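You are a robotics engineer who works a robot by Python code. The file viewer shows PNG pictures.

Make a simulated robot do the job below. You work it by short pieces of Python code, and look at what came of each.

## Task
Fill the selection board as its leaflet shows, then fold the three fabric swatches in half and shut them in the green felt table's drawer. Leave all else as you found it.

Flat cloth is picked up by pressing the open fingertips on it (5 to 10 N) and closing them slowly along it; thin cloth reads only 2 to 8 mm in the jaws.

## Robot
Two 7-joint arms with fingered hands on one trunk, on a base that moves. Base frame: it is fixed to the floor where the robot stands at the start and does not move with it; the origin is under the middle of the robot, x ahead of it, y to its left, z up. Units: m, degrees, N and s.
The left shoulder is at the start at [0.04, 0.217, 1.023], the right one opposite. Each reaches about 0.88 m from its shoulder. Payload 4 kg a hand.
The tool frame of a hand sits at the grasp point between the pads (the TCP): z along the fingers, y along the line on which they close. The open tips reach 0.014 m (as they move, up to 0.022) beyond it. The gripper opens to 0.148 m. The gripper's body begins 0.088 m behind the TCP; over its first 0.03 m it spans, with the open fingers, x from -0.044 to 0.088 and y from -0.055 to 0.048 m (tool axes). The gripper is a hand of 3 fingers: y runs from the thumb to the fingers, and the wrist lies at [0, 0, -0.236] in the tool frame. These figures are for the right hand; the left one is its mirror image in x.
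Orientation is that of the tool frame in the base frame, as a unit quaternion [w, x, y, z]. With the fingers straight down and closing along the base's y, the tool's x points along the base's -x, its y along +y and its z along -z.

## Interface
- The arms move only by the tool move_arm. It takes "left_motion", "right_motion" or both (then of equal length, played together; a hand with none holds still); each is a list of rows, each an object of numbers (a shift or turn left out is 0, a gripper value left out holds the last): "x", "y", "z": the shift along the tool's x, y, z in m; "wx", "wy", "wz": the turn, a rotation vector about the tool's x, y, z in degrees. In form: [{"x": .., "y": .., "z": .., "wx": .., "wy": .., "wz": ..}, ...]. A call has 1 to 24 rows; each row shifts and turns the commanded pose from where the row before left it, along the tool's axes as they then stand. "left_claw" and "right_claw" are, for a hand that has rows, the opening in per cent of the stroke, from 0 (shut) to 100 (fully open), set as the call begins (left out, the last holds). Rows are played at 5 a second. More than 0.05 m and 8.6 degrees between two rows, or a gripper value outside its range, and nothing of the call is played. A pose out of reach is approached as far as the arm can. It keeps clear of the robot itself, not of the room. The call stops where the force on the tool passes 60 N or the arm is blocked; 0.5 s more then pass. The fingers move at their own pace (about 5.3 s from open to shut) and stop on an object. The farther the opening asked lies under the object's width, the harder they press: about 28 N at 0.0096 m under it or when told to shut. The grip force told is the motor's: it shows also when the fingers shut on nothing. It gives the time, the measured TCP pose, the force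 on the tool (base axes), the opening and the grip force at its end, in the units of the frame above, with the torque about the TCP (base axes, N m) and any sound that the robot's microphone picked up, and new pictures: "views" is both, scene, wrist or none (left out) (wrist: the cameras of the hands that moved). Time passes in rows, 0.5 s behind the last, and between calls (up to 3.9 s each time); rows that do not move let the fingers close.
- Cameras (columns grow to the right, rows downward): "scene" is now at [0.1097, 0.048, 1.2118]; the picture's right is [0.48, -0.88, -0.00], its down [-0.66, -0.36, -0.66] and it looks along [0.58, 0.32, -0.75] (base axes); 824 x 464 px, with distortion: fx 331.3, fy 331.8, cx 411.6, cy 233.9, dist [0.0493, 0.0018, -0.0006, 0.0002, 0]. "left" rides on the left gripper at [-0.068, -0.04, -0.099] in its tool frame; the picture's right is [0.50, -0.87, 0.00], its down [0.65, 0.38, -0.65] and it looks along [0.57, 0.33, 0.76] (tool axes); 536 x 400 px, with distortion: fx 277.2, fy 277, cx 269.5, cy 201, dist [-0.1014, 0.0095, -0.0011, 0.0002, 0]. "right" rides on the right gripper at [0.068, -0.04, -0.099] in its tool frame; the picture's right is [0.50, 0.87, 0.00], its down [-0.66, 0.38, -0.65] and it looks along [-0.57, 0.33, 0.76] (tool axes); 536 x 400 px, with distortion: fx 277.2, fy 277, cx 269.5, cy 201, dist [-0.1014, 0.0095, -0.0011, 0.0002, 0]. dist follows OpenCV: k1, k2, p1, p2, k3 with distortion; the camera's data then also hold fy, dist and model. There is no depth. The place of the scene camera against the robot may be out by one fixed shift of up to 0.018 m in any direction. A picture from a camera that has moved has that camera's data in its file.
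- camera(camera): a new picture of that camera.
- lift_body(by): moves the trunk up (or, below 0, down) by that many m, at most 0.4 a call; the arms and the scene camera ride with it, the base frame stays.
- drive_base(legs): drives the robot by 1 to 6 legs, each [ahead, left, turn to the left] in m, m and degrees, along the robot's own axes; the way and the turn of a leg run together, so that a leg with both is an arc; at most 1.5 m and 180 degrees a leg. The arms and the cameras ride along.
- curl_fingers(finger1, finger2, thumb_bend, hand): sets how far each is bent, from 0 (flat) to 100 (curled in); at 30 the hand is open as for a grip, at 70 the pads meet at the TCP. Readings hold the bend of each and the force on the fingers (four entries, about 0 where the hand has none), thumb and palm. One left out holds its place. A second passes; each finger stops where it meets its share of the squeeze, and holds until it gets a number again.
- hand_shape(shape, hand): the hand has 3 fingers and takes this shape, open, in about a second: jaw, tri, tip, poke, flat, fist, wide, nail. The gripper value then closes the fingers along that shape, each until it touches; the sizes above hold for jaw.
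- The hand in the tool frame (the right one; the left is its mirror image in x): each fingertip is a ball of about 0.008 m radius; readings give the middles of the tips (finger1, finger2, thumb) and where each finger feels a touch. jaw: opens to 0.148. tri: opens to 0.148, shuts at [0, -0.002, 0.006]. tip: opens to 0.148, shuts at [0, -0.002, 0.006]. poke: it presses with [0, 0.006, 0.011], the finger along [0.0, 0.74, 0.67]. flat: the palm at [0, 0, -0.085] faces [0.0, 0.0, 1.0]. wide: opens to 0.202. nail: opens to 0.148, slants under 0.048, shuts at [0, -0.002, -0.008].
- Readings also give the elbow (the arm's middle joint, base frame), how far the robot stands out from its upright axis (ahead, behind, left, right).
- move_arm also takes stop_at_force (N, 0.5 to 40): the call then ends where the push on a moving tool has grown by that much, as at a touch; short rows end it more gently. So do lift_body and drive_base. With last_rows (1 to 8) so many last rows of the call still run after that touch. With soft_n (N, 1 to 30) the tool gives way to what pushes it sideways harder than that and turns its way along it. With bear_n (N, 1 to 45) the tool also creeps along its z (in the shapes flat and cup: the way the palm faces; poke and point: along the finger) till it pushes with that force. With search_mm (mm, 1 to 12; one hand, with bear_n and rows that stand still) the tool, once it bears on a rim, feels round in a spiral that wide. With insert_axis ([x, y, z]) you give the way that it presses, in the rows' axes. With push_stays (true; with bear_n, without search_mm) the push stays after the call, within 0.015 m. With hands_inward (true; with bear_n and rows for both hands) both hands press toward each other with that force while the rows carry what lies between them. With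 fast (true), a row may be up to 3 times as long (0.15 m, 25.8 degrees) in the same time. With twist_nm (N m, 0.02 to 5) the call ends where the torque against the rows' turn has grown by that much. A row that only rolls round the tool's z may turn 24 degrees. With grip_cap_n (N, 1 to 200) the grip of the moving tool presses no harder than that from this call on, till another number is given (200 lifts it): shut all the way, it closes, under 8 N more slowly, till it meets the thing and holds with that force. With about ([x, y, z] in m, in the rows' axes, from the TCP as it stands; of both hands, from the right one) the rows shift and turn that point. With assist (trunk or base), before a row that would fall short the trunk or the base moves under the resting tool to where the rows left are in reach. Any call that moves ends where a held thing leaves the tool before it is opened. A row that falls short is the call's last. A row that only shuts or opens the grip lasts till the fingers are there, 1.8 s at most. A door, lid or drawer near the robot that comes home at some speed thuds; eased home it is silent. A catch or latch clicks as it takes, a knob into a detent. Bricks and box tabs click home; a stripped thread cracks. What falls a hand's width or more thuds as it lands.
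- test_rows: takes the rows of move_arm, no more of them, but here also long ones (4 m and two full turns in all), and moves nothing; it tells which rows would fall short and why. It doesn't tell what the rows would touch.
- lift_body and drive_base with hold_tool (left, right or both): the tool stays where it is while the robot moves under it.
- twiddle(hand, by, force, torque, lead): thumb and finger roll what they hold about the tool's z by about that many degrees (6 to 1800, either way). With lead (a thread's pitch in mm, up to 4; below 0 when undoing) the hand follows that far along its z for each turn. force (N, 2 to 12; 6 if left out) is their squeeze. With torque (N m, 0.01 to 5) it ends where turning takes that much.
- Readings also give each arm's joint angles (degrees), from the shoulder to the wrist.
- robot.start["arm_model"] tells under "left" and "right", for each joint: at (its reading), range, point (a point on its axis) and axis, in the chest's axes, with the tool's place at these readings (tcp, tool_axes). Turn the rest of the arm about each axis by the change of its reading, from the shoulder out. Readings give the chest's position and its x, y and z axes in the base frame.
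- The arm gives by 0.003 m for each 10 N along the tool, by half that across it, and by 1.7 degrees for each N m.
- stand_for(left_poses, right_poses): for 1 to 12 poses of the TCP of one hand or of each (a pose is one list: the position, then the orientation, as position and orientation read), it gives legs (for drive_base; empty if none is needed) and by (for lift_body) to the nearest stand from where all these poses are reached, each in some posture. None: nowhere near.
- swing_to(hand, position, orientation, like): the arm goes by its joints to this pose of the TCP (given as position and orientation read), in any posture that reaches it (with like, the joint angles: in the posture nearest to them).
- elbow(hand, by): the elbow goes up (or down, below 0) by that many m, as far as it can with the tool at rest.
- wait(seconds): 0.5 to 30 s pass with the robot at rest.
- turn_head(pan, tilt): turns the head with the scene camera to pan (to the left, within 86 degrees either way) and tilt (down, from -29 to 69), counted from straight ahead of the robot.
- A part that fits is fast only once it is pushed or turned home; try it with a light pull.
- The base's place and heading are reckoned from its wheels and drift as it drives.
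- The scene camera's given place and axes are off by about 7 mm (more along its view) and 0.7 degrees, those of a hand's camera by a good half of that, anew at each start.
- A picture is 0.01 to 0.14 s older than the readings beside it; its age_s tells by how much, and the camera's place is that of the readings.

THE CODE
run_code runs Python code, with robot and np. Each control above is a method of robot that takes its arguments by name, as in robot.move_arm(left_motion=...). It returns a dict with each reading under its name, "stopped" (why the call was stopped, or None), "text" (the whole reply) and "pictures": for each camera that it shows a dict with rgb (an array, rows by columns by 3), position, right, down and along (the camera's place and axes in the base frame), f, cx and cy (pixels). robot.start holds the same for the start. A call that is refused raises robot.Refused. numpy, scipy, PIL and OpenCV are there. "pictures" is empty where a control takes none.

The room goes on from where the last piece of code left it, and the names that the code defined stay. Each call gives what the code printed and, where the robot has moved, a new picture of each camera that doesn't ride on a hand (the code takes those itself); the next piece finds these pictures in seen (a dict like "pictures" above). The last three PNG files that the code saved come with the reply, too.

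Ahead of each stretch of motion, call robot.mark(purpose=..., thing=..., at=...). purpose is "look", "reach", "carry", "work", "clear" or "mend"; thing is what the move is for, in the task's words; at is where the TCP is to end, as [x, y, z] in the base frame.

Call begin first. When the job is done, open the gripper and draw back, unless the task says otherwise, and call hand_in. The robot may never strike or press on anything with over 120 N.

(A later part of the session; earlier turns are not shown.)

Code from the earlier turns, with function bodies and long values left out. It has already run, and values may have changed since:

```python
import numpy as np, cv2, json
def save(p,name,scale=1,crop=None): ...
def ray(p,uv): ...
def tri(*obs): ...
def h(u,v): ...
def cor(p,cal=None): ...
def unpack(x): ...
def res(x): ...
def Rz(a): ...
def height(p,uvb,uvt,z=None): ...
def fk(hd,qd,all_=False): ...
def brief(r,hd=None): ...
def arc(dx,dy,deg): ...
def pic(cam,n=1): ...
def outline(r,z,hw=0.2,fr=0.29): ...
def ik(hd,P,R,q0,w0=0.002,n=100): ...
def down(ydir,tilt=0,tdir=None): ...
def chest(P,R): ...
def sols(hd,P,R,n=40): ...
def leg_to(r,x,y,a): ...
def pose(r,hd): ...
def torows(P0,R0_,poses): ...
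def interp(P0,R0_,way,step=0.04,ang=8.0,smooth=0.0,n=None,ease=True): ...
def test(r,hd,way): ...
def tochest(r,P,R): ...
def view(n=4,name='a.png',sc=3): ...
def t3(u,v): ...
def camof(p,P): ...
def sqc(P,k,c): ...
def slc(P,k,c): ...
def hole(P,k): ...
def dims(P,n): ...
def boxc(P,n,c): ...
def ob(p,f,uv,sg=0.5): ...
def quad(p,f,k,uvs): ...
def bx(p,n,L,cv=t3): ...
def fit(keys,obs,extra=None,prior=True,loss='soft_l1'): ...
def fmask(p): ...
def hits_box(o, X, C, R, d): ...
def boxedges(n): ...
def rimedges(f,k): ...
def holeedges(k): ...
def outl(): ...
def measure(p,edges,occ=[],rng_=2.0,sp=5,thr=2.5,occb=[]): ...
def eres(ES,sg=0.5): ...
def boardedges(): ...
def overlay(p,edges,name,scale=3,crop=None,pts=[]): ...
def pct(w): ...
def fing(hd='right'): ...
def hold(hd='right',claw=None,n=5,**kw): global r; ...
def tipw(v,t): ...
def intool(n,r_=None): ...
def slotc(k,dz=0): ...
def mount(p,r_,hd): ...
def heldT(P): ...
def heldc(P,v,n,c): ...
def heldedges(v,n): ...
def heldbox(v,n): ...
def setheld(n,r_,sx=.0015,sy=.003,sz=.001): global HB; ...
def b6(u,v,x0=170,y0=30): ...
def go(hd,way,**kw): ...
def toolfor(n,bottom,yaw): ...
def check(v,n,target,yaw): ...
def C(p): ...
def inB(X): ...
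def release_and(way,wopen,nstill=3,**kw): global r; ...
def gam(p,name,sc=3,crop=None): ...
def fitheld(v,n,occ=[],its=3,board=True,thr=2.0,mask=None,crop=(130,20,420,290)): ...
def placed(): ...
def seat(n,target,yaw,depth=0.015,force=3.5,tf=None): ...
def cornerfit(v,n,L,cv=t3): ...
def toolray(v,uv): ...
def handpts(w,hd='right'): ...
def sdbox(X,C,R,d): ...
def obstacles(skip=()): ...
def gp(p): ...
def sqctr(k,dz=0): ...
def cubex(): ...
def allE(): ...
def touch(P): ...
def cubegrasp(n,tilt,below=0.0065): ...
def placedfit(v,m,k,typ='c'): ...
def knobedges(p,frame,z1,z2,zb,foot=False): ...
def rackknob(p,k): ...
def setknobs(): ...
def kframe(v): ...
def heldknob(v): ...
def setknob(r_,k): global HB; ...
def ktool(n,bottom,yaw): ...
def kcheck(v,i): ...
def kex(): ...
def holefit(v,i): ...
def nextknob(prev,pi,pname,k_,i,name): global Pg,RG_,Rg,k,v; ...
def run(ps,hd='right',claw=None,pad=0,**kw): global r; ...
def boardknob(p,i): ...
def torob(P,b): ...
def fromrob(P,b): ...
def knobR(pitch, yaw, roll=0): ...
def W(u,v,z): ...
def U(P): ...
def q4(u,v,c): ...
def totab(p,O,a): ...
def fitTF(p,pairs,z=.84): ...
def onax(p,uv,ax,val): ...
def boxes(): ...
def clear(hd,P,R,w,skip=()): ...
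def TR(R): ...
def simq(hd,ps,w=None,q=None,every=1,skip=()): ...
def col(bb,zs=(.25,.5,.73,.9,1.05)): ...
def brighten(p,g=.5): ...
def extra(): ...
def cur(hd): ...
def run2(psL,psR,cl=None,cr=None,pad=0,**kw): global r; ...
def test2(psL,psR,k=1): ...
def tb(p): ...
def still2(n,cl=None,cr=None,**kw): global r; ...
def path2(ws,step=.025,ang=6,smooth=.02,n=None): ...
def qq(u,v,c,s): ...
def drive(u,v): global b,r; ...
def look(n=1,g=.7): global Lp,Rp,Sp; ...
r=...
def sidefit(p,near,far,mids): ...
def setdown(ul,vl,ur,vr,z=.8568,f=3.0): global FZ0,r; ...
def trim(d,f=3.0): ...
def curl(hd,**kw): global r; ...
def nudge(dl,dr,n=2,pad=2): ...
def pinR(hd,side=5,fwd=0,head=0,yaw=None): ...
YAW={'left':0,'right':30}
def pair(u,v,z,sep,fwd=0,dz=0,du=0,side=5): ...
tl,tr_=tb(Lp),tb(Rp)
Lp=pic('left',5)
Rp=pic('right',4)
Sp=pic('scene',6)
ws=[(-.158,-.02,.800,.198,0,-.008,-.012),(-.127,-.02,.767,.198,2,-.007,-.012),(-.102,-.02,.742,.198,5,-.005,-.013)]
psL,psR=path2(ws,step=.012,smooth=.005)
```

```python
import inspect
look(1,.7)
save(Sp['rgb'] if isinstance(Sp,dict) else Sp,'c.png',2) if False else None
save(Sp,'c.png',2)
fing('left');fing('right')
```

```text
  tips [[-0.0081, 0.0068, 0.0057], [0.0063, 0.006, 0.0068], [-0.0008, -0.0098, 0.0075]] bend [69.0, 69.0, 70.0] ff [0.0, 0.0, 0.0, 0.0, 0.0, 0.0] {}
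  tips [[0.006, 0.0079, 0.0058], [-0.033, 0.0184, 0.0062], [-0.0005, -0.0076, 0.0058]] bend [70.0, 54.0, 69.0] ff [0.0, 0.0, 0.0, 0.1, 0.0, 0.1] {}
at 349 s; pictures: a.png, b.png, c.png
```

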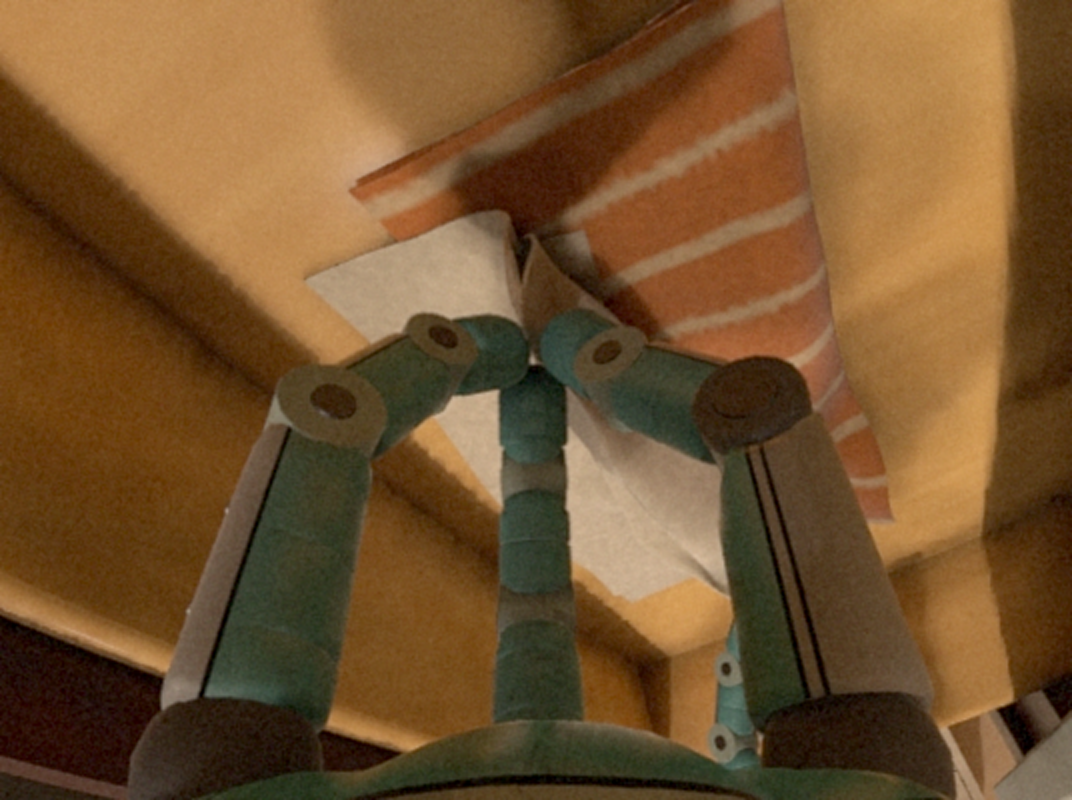

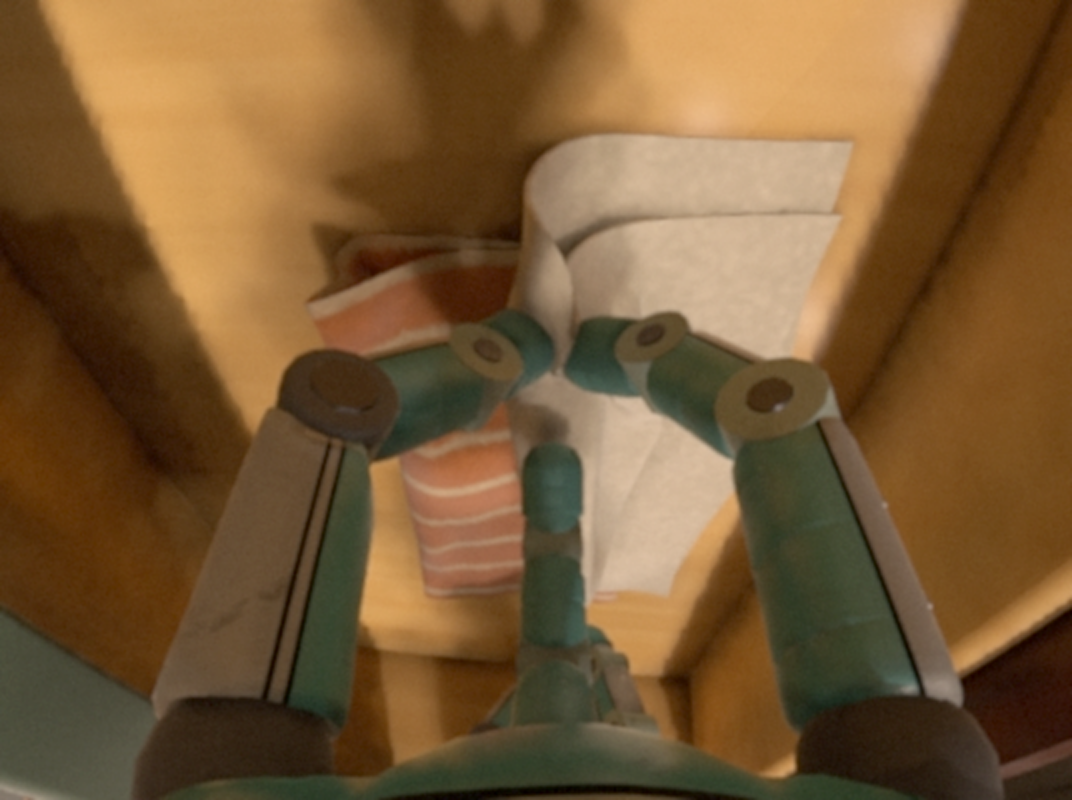

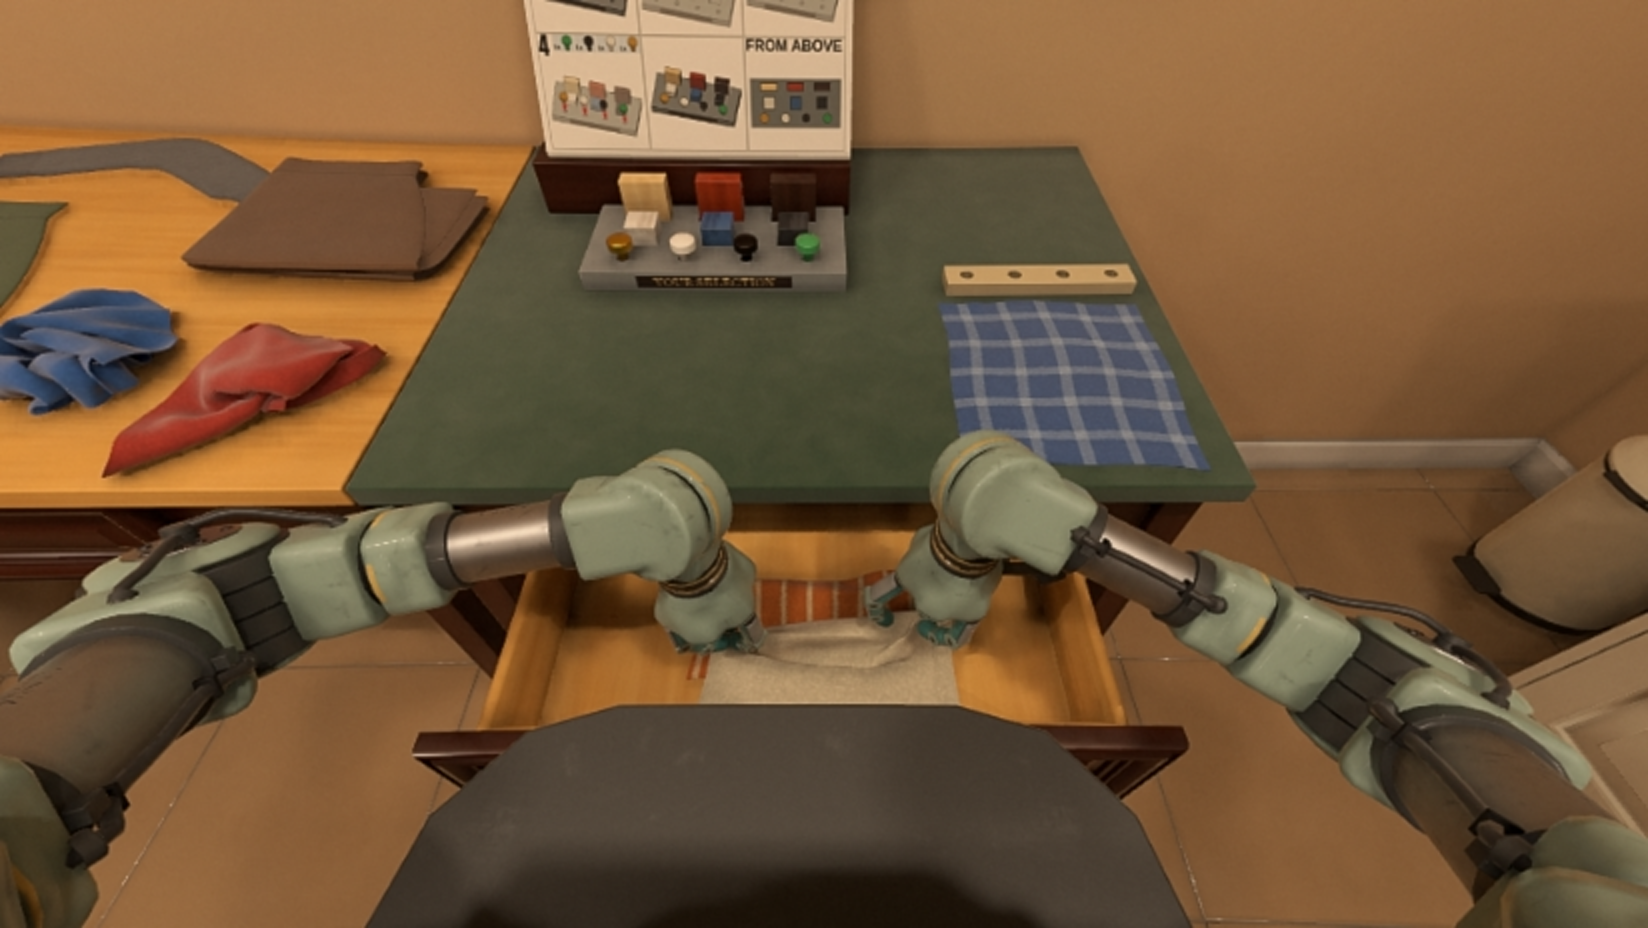

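```python
w=(-.068,-.02,.714,.198,10,0,-.015)
for hd,(P,R) in zip(('left','right'),pair(*w)): print(hd,clear(hd,P,R,.03,skip=('floor',)))
a,c=path2([w],step=.011)
test2(a,c)
```

```text
left ('top', np.float64(0.028))
right ('top', np.float64(0.028))
every row is in reach
at 349 s; pictures: scene
```

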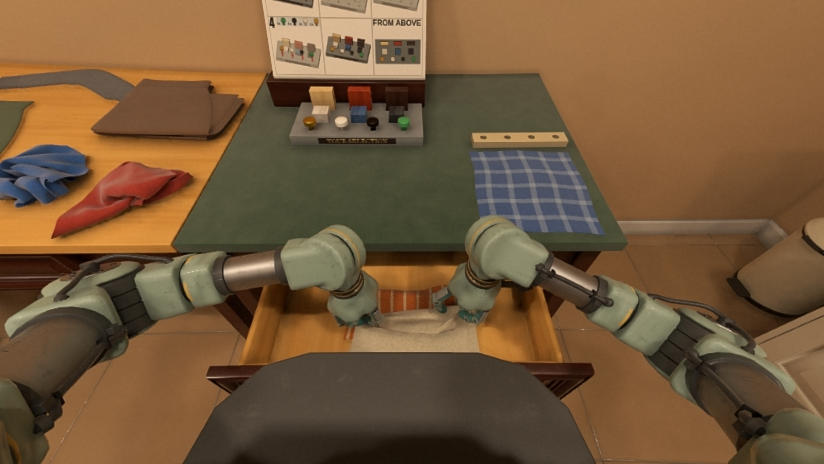

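```python
robot.mark(purpose='carry',thing='cream fabric swatch',at=[float(x) for x in pair(*w)[1][0]])
run2(a,c,pad=1)
look(1,.7);save(Sp,'c.png',2,crop=(250,230,570,400))
```

```text
t=351.1 stopped=None
left: p=[0.4162 0.3197 0.7141] q=[-0.034, 0.739, -0.667, 0.089] F=[-3.6, -5.5, -0.1] T=[0.88, -0.68, 0.09] w=0.003 g=0.1 J=[48.8, 27.8, -78.9, 107.7, 75.9, -101.8, -72.1] el=[0.254, 0.589, 0.958]
right: p=[0.4547 0.124  0.7131] q=[0.097, -0.549, 0.83, -0.001] F=[-6.0, -3.3, -3.3] T=[0.69, -1.05, -0.06] w=0.0015 g=0.2 J=[36.1, 28.7, -57.8, 106.2, 75.7, -110.9, -56.6] el=[0.276, -0.143, 0.916]
base=[-0.0076, 0.2001, 5.3] chest=[-0.0025, 0.2016, 1.1749]
left at [-0.076   0.0787  0.7141] err mm [-0.5 -0.3  0.1]
right at [-0.0595 -0.1201  0.7131] err mm [ 1.  -1.1 -0.9]
at 351 s; pictures: scene, a.png, b.png, c.png
```

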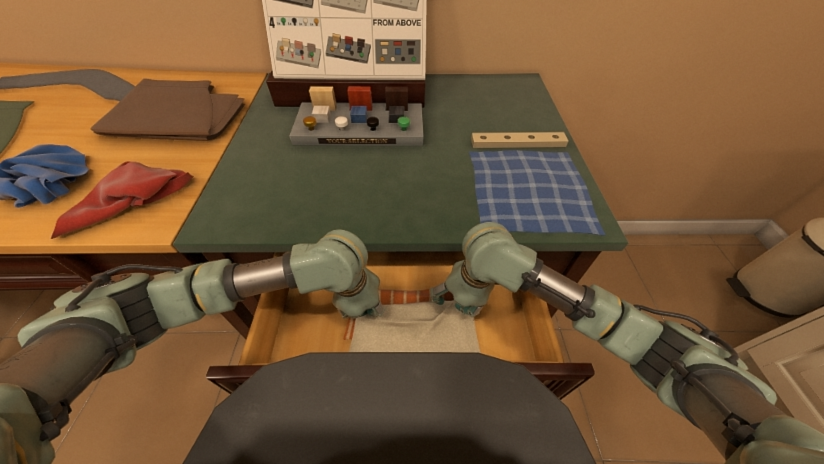

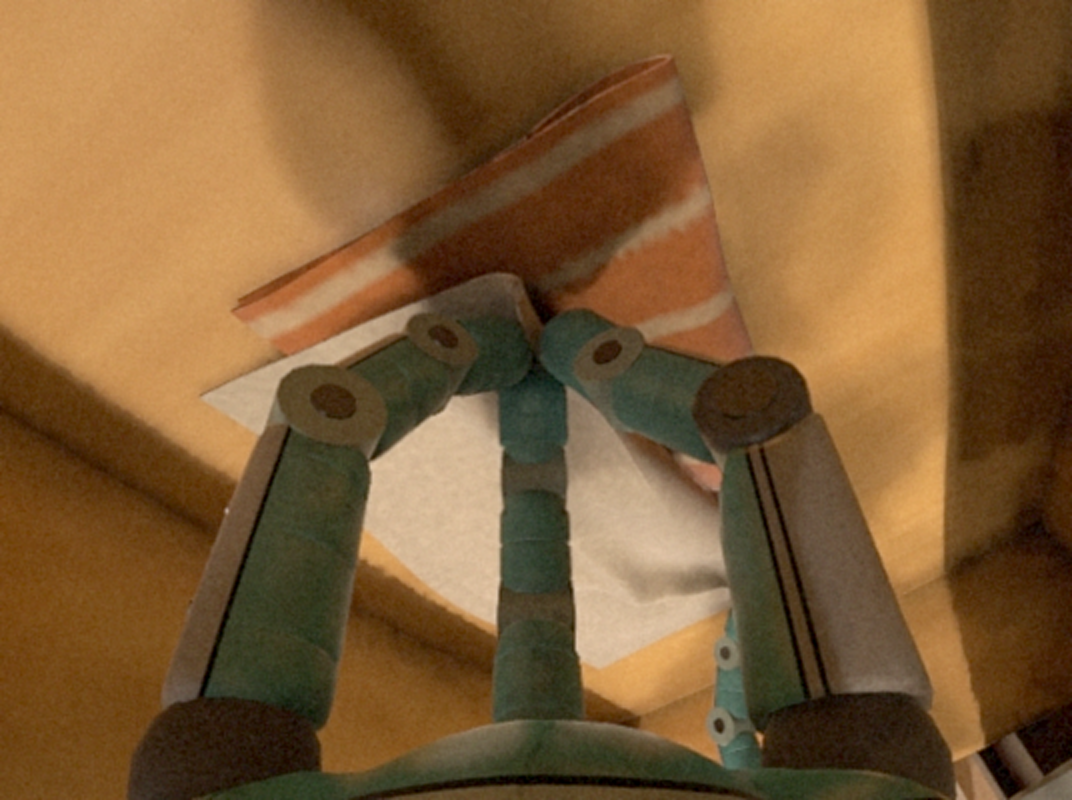

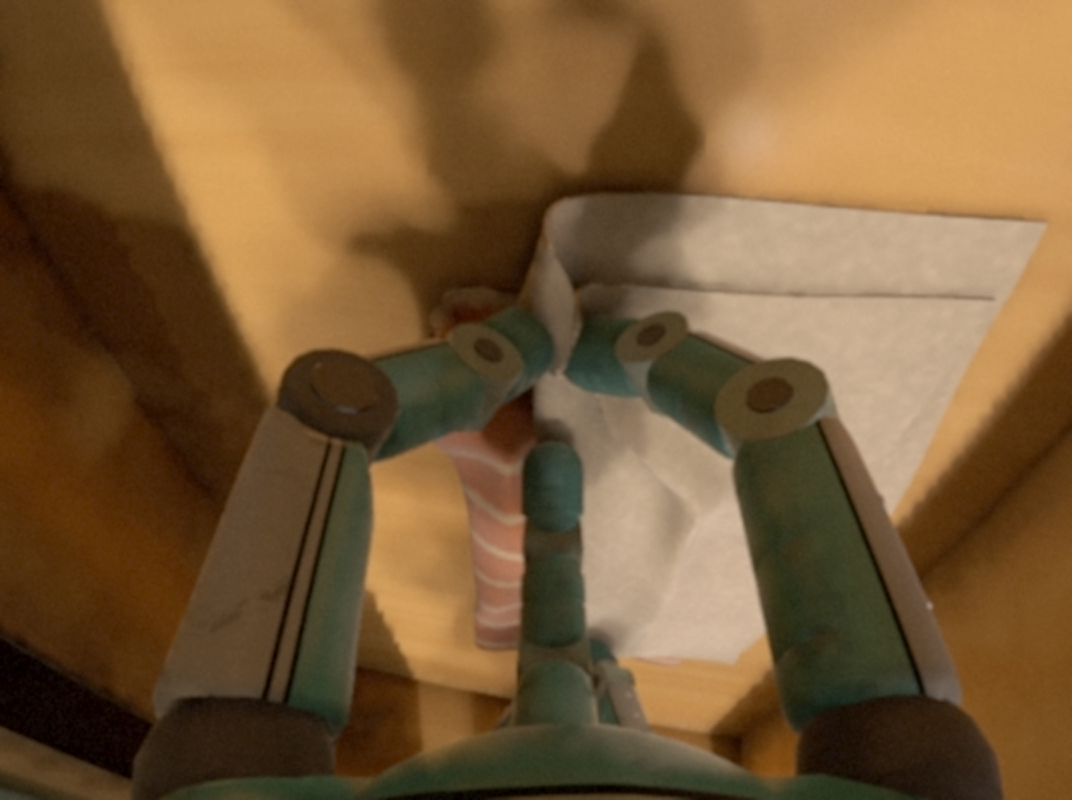

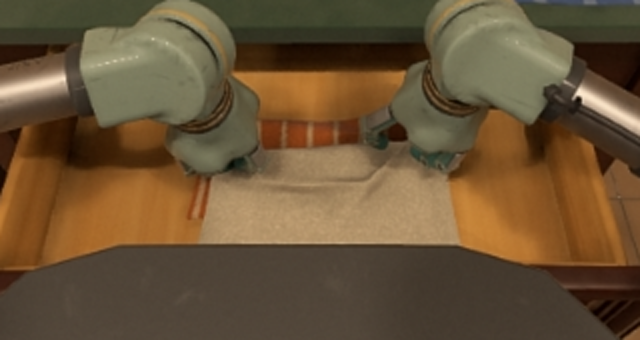

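```python
t=tb(Rp)
for q,z in (((1046,222),.682),((995,298),.684),((600,194),.683),((590,285),.688),((738,660),.684)): print(q,onax(t,h(*q),2,z))
t=tb(Lp)
for q,z in (((200,396),.684),((598,668),.684),((235,312),.683),((672,58),.688),((728,608),.684)): print(q,onax(t,h(*q),2,z))
```

```text
(1046, 222) [-0.1643 -0.1576  0.682 ]
(995, 298) [-0.1618 -0.1379  0.684 ]
(600, 194) [-0.0642 -0.1524  0.683 ]
(590, 285) [-0.0637 -0.1306  0.688 ]
(738, 660) [-0.1613  0.1044  0.684 ]
(200, 396) [-0.1613  0.1159  0.684 ]
(598, 668) [-0.163  -0.1409  0.684 ]
(235, 312) [-0.1339  0.1275  0.683 ]
(672, 58) [-0.0151  0.1187  0.688 ]
(728, 608) [-0.0816 -0.1411  0.684 ]
at 351 s; pictures: none, as the robot has not moved
```

```python
robot.mark(purpose='clear',thing='cream fabric swatch',at=[float(x) for x in W(-.075,-.12,.745)])
curl('left',thumb_bend=54);curl('right',thumb_bend=54)
look(1,.7);save(Sp,'c.png',3,crop=(250,230,570,400))
```

```text
t 352.3 left {'thumb_bend': 54} [-0.0762  0.0789  0.7143] F [-2.9, -4.3, -0.4] None
  tips [[-0.0067, 0.0041, 0.006], [0.0076, 0.0035, 0.0063], [-0.0002, -0.0382, 0.0063]] bend [69.0, 69.0, 53.0] ff [0.0, 0.1, 0.0, 0.0, 0.1, 0.0] {}
t 353.6 right {'thumb_bend': 54} [-0.0597 -0.1202  0.7132] F [-5.7, -3.3, -3.0] None
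  tips [[0.0059, 0.0038, 0.005], [-0.033, 0.0184, 0.0062], [-0.0005, -0.0371, 0.0059]] bend [71.0, 54.0, 54.0] ff [0.0, 0.0, 0.0, 0.0, 0.1, 0.0] {}
at 354 s; pictures: scene, a.png, b.png, c.png
```

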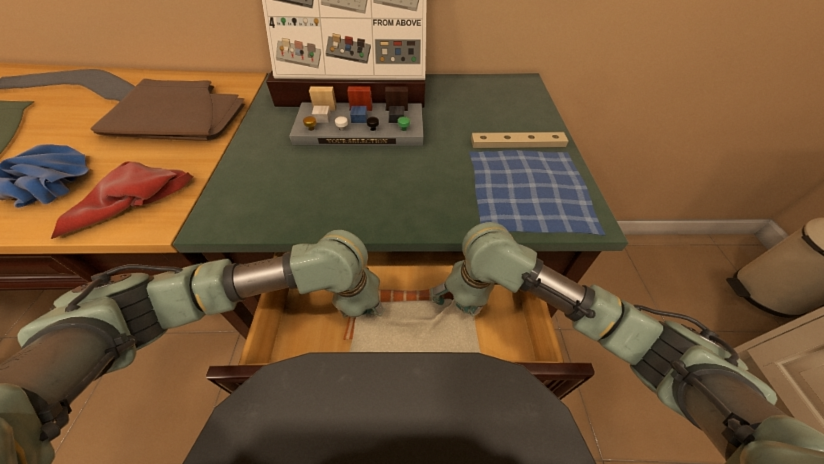

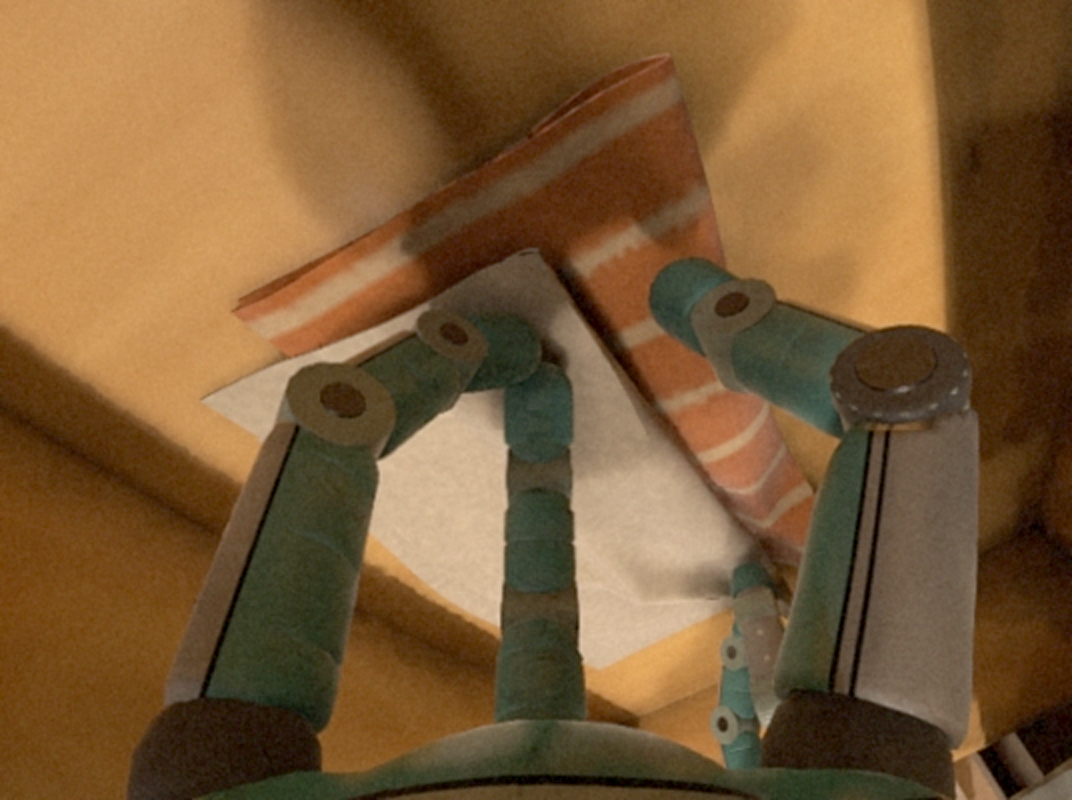

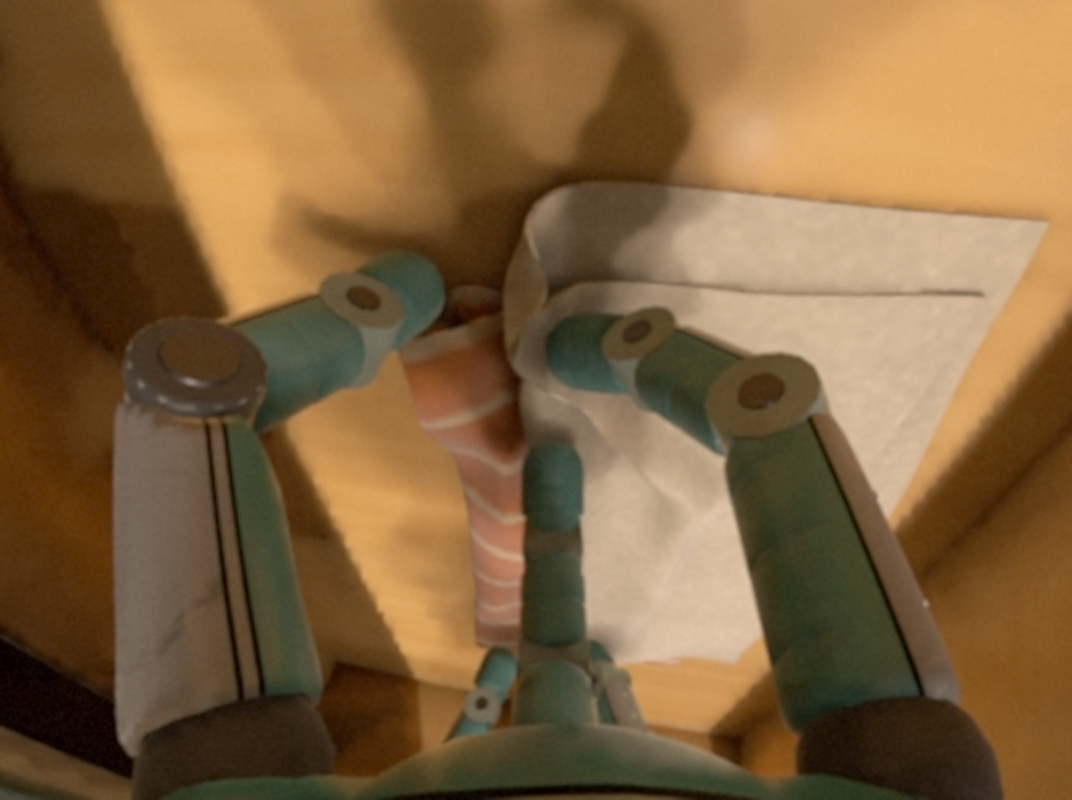

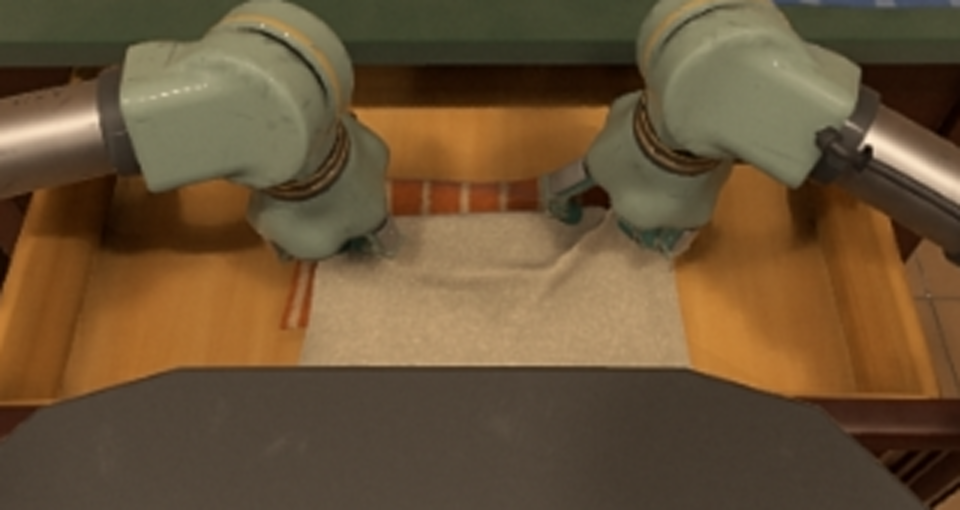

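```python
ws=[(-.074,-.02,.745,.198,11,0,-.012),(-.088,-.02,.795,.2,8,0,-.005)]
a,c=path2(ws,step=.02)
print(min(clear('left',P,R,.06,skip=('floor',))[1] for P,R in a),min(clear('right',P,R,.06,skip=('floor',))[1] for P,R in c))
robot.mark(purpose='clear',thing='cream fabric swatch',at=[float(x) for x in c[-1][0]])
run2(a,c)
look(1,.7);save(Sp,'c.png',3,crop=(250,230,570,400))
```

```text
0.021 0.018
t=355.4 stopped=None
left: p=[0.4011 0.3192 0.7948] q=[-0.023, 0.74, -0.667, 0.078] F=[-2.2, -4.5, -0.8] T=[0.74, -0.48, 0.0] w=0.0279 g=0.1 J=[58.3, 29.6, -79.3, 118.0, 91.9, -111.8, -59.7] el=[0.281, 0.602, 1.007]
right: p=[0.4298 0.1201 0.7942] q=[0.084, -0.549, 0.832, 0.006] F=[-5.6, -2.6, -3.6] T=[0.56, -0.98, -0.11] w=0.0264 g=0.0 J=[45.3, 32.6, -60.7, 118.8, 94.6, -124.1, -38.3] el=[0.308, -0.161, 0.961]
base=[-0.0076, 0.2001, 5.3] chest=[-0.0024, 0.2015, 1.1761]
left at [-0.0911  0.0799  0.7948] err mm [-0.6 -0.1 -0.2]
right at [-0.0846 -0.1212  0.7942] err mm [ 0.9 -1.2 -0.8]
at 355 s; pictures: scene, a.png, b.png, c.png
```

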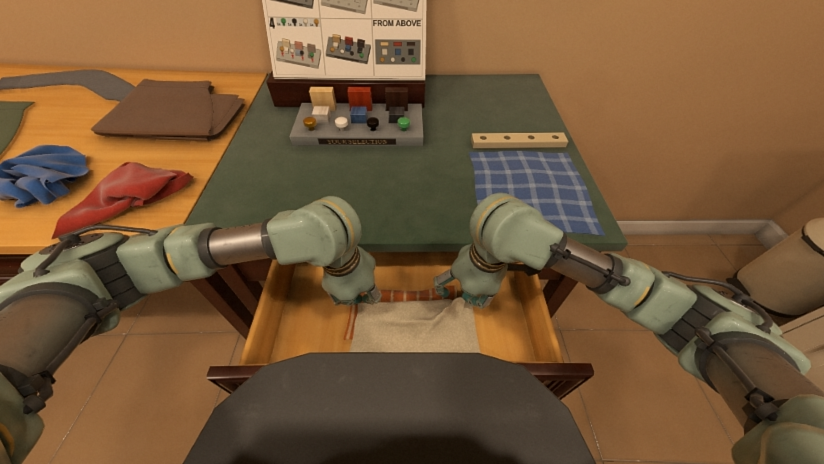

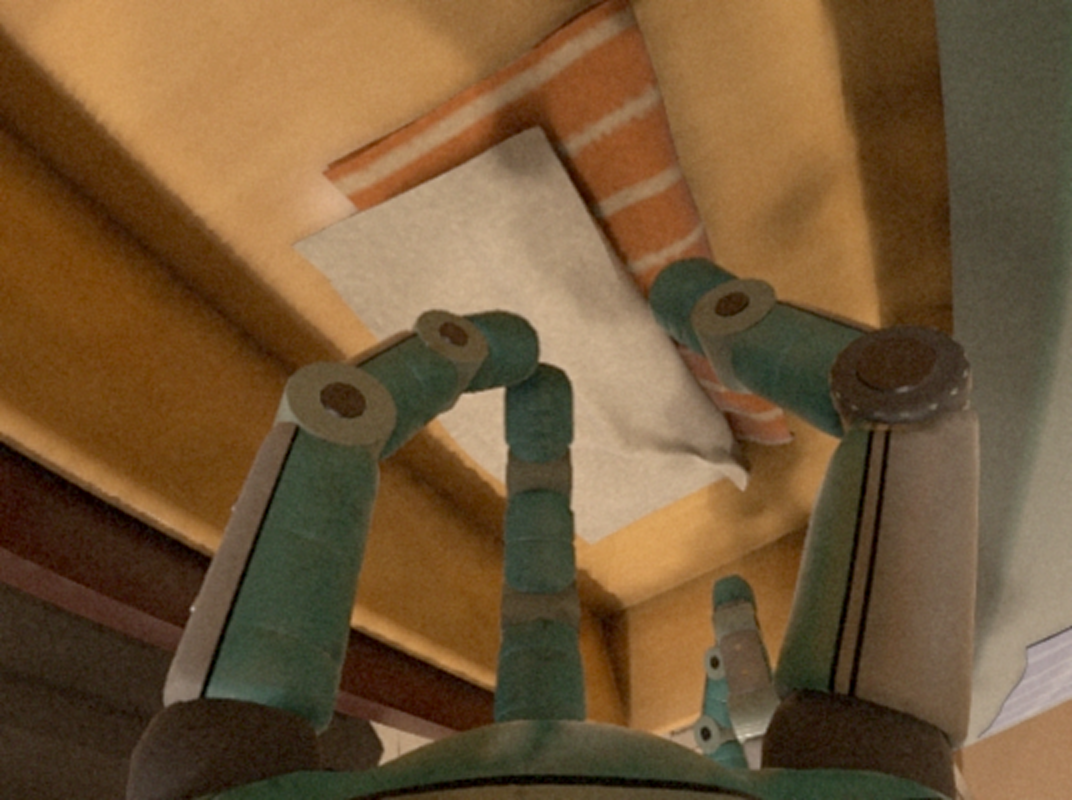

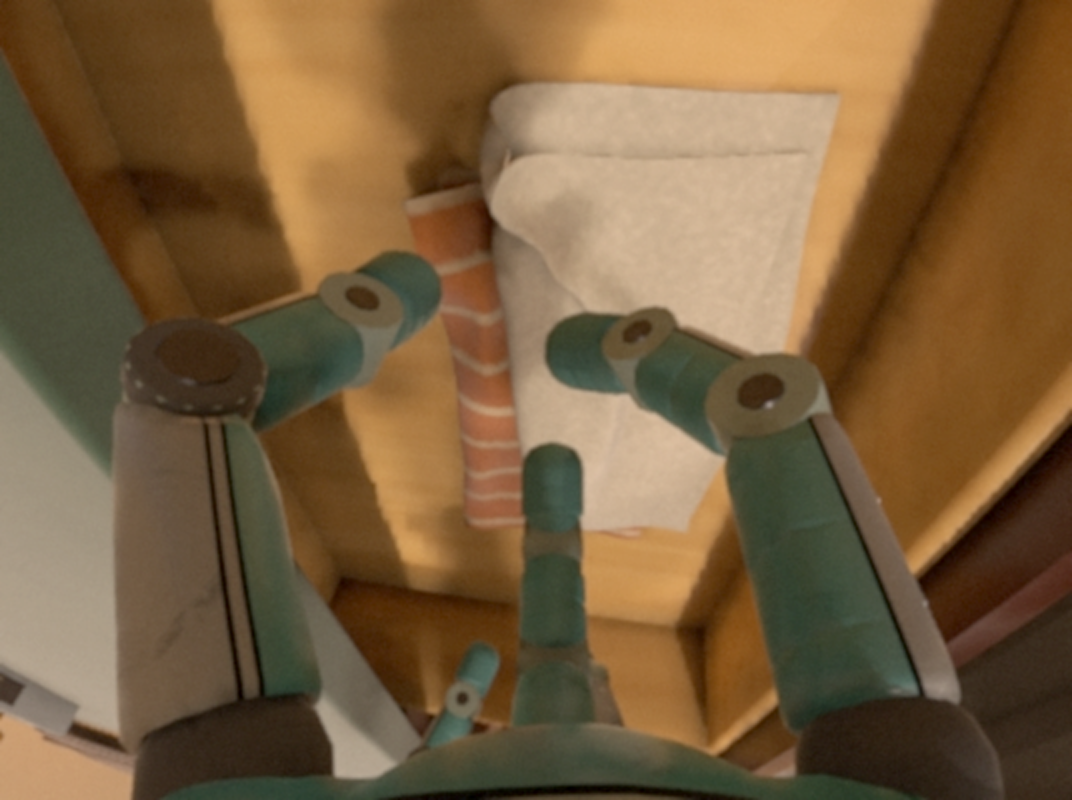

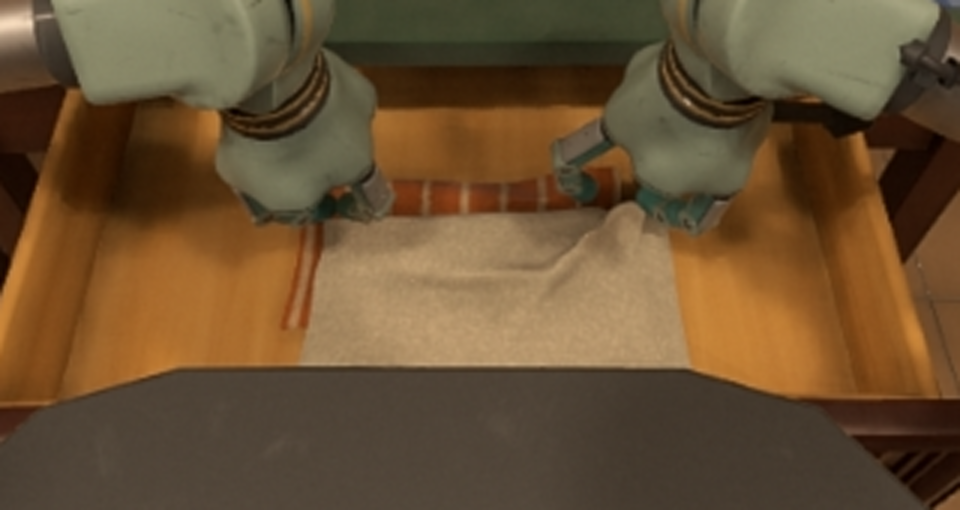

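```python
tR=tb(Rp);tL=tb(Lp)
for q,z in (((840,94),.682),((810,153),.684),((520,84),.683),((520,158),.69),((687,528),.684),((492,200),.70)): print(q,onax(tR,h(*q),2,z))
for q,z in (((294,245),.684),((540,127),.688),((595,543),.683),((745,488),.69)): print(q,onax(tL,h(*q),2,z))
save(brighten(Rp,.8),'b.png',5,crop=(190,30,440,180));save(brighten(Lp,.8),'a.png',4,crop=(130,40,420,290))
```

```text
(840, 94) [-0.1646 -0.1575  0.682 ]
(810, 153) [-0.1599 -0.1376  0.684 ]
(520, 84) [-0.0574 -0.1541  0.683 ]
(520, 158) [-0.0579 -0.1307  0.69  ]
(687, 528) [-0.1612  0.1068  0.684 ]
(492, 200) [-0.049  -0.1186  0.7   ]
(294, 245) [-0.1634  0.1146  0.684 ]
(540, 127) [-0.0613  0.0991  0.688 ]
(595, 543) [-0.1634 -0.1497  0.683 ]
(745, 488) [-0.0583 -0.1581  0.69  ]
at 355 s; pictures: b.png, a.png
```

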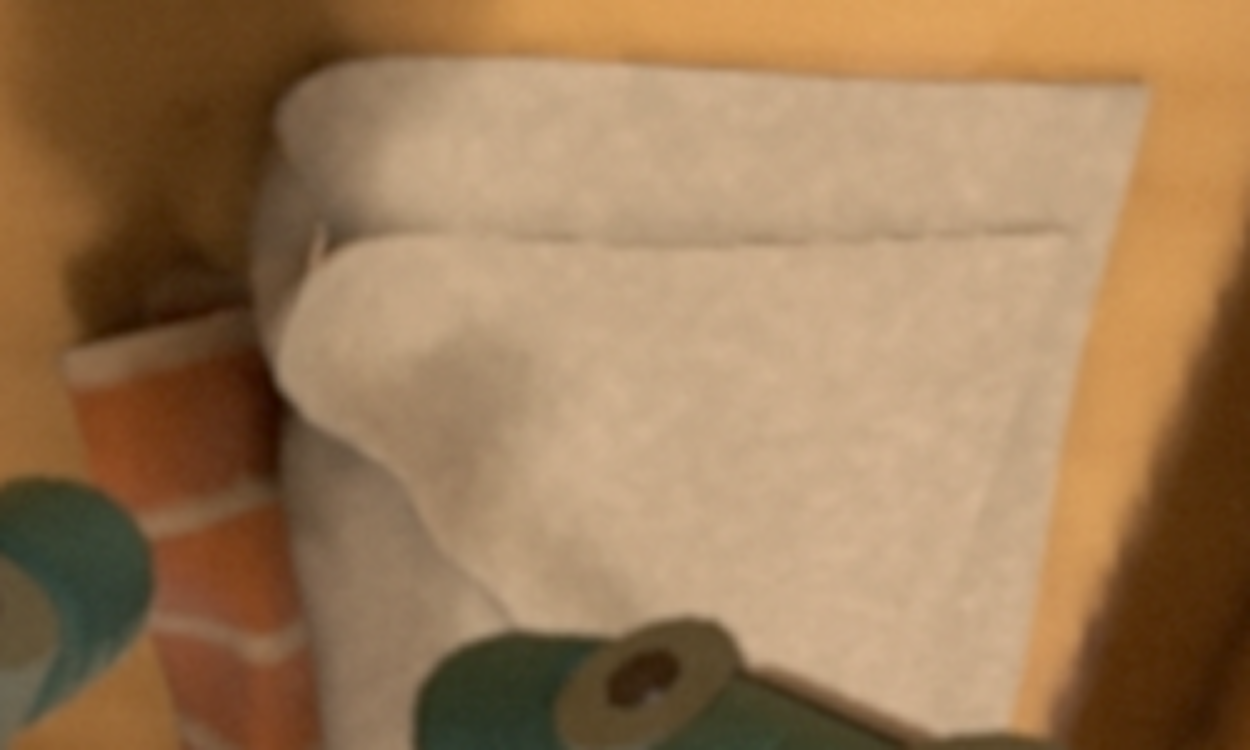

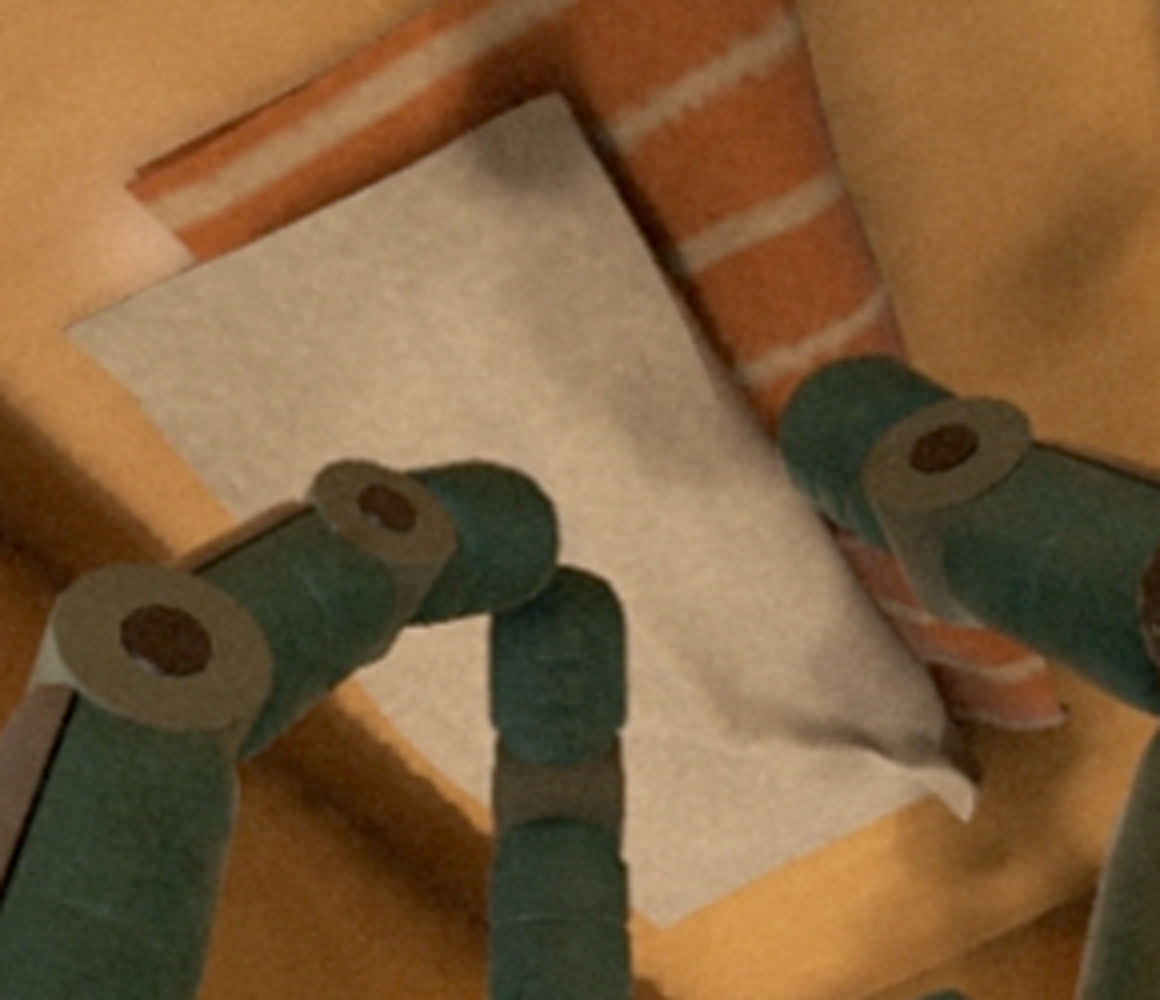

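```python
Sp=pic('scene',4);tS=tb(Sp)
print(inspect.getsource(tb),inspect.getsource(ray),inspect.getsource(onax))
save(brighten(Sp,.8),'c.png',10,crop=(420,275,510,335))
for o in [((tR,(247,100)),(tL,(130+915/4,40+765/4))),((tR,(254,76)),(tL,(130+945/4,40+770/4))),((tR,(190+400/5,30+465/5)),(tL,(130+830/4,40+745/4)))]:
    print(tri(*o))
```

```text
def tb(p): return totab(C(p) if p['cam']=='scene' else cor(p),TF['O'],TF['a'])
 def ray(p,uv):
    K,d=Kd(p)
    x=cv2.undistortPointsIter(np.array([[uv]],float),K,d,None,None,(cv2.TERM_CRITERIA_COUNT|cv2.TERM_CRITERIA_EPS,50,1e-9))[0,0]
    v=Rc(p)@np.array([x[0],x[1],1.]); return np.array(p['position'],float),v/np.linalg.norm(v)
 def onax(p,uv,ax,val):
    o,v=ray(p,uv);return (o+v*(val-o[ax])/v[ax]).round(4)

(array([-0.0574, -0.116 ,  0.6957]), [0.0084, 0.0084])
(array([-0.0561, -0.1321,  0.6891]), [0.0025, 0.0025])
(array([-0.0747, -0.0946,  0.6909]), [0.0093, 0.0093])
at 355 s; pictures: c.png
```

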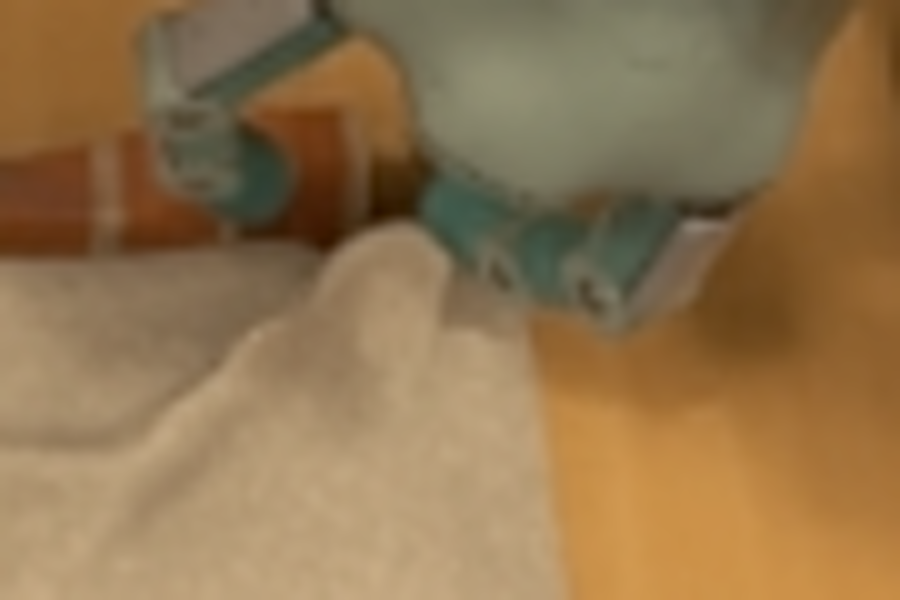

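```python
print(tri((tR,(247,100)),(tS,(459,297.5))))
print(onax(tR,h(408,202),2,.69),onax(tR,h(478,184),2,.687))
YAW['right']=0
RS=TR(pinR('right',4,6))
p0=W(-.134,-.117,.712)
ps=interp(*cur('right'),[(W(-.12,-.118,.75),RS),(p0,RS)],.022,7,.02)
print(len(ps),min((clear('right',P,R,.03,skip=('floor',))[::-1] for P,R in ps+[(W(-.134,-.117,.698),RS),(W(-.134,-.14,.698),RS)])))
o=robot.test_rows(right_motion=torows(*cur('right'),ps+[(W(-.134,-.117,.698),RS),(W(-.134,-.14,.698),RS)]));print(o['text'][:300])
for tip in ([.007,.004,.006],[-.007,.004,.006],[0,-.043,.006]): print(U(W(-.134,-.117,.698)+RS@tip).round(4))
```

```text
(array([-0.0516, -0.1227,  0.7091]), [0.0005, 0.0005])
[-0.0122 -0.111   0.69  ] [-0.0407 -0.1185  0.687 ]
8 (np.float64(0.022), 'frontin')
every row is in reach
right fingertips at the last pose, as now bent (base frame): [[0.382, 0.09, 0.691], [0.362, 0.126, 0.691], [0.422, 0.1, 0.695]]
[-0.1373 -0.1236  0.6911]
[-0.1374 -0.1096  0.6921]
[-0.0906 -0.1166  0.6965]
at 355 s; pictures: scene
```

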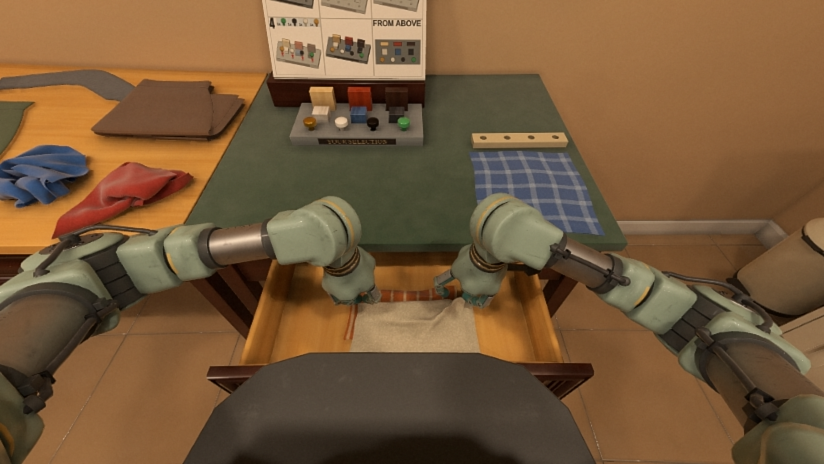

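```python
p0=W(-.138,-.118,.708)
robot.mark(purpose='reach',thing='cream fabric swatch',at=[float(x) for x in W(-.138,-.118,.698)])
curl('right',finger1=70,finger2=70)
ps=interp(*cur('right'),[(W(-.122,-.119,.75),RS),(p0,RS)],.022,7,.02)
run(ps,'right',pad=1)
F0=np.array(r['right_contact_force']);print(U(r['right_position']),F0)
run([(W(-.138,-.118,z),RS) for z in (.704,.701,.699)],'right',pad=2,stop_at_force=4)
print(U(r['right_position']),np.array(r['right_contact_force'])-F0);fing('right')
look(1,.7);save(Sp,'c.png',3,crop=(250,230,570,400))
```

```text
t 356.7 right {'finger1': 70, 'finger2': 70} [-0.0845 -0.1212  0.7941] F [-5.2, -2.5, -3.4] None
  tips [[0.0064, 0.0033, 0.0068], [-0.0088, 0.0045, 0.0072], [0.0, -0.0375, 0.0062]] bend [70.0, 68.0, 54.0] ff [0.0, 0.1, 0.0, 0.0, 0.0, 0.0] {}
t=358.9 stopped=None
right: p=[0.3772 0.1168 0.7072] q=[-0.064, 0.746, -0.663, 0.008] F=[-5.2, -2.4, -3.2] T=[0.49, -0.93, -0.1] w=0.0274 g=0.1 J=[31.1, 31.5, -60.8, 117.4, 78.9, -118.2, -74.7] el=[0.249, -0.161, 0.905]
base=[-0.0076, 0.2001, 5.3] chest=[-0.0027, 0.2015, 1.1754]
[-0.1373 -0.1186  0.7072] [-5.2 -2.4 -3.2]
t=360.6 stopped=stopped in row 5 (right hand): the force on the tool changed by as much as was asked; the commanded pose now lies on the row's line, as far along as the tool got
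right: p=[0.3773 0.1167 0.6999] q=[-0.064, 0.746, -0.663, 0.009] F=[0.3, 0.1, 1.8] T=[0.02, 0.04, 0.01] w=0.0272 g=0.1 J=[30.3, 31.3, -60.8, 116.4, 77.3, -116.7, -76.3] el=[0.246, -0.16, 0.903]
base=[-0.0076, 0.2001, 5.3] chest=[-0.0029, 0.2016, 1.1754]
[-0.1372 -0.1188  0.6999] [5.5 2.5 5. ]
  tips [[0.0063, 0.0038, 0.0055], [-0.0082, 0.0036, 0.0055], [0.0, -0.0375, 0.0062]] bend [70.0, 69.0, 54.0] ff [0.1, 0.1, 0.0, 0.0, 0.0, 0.0] {}
at 361 s; pictures: scene, a.png, b.png, c.png
```

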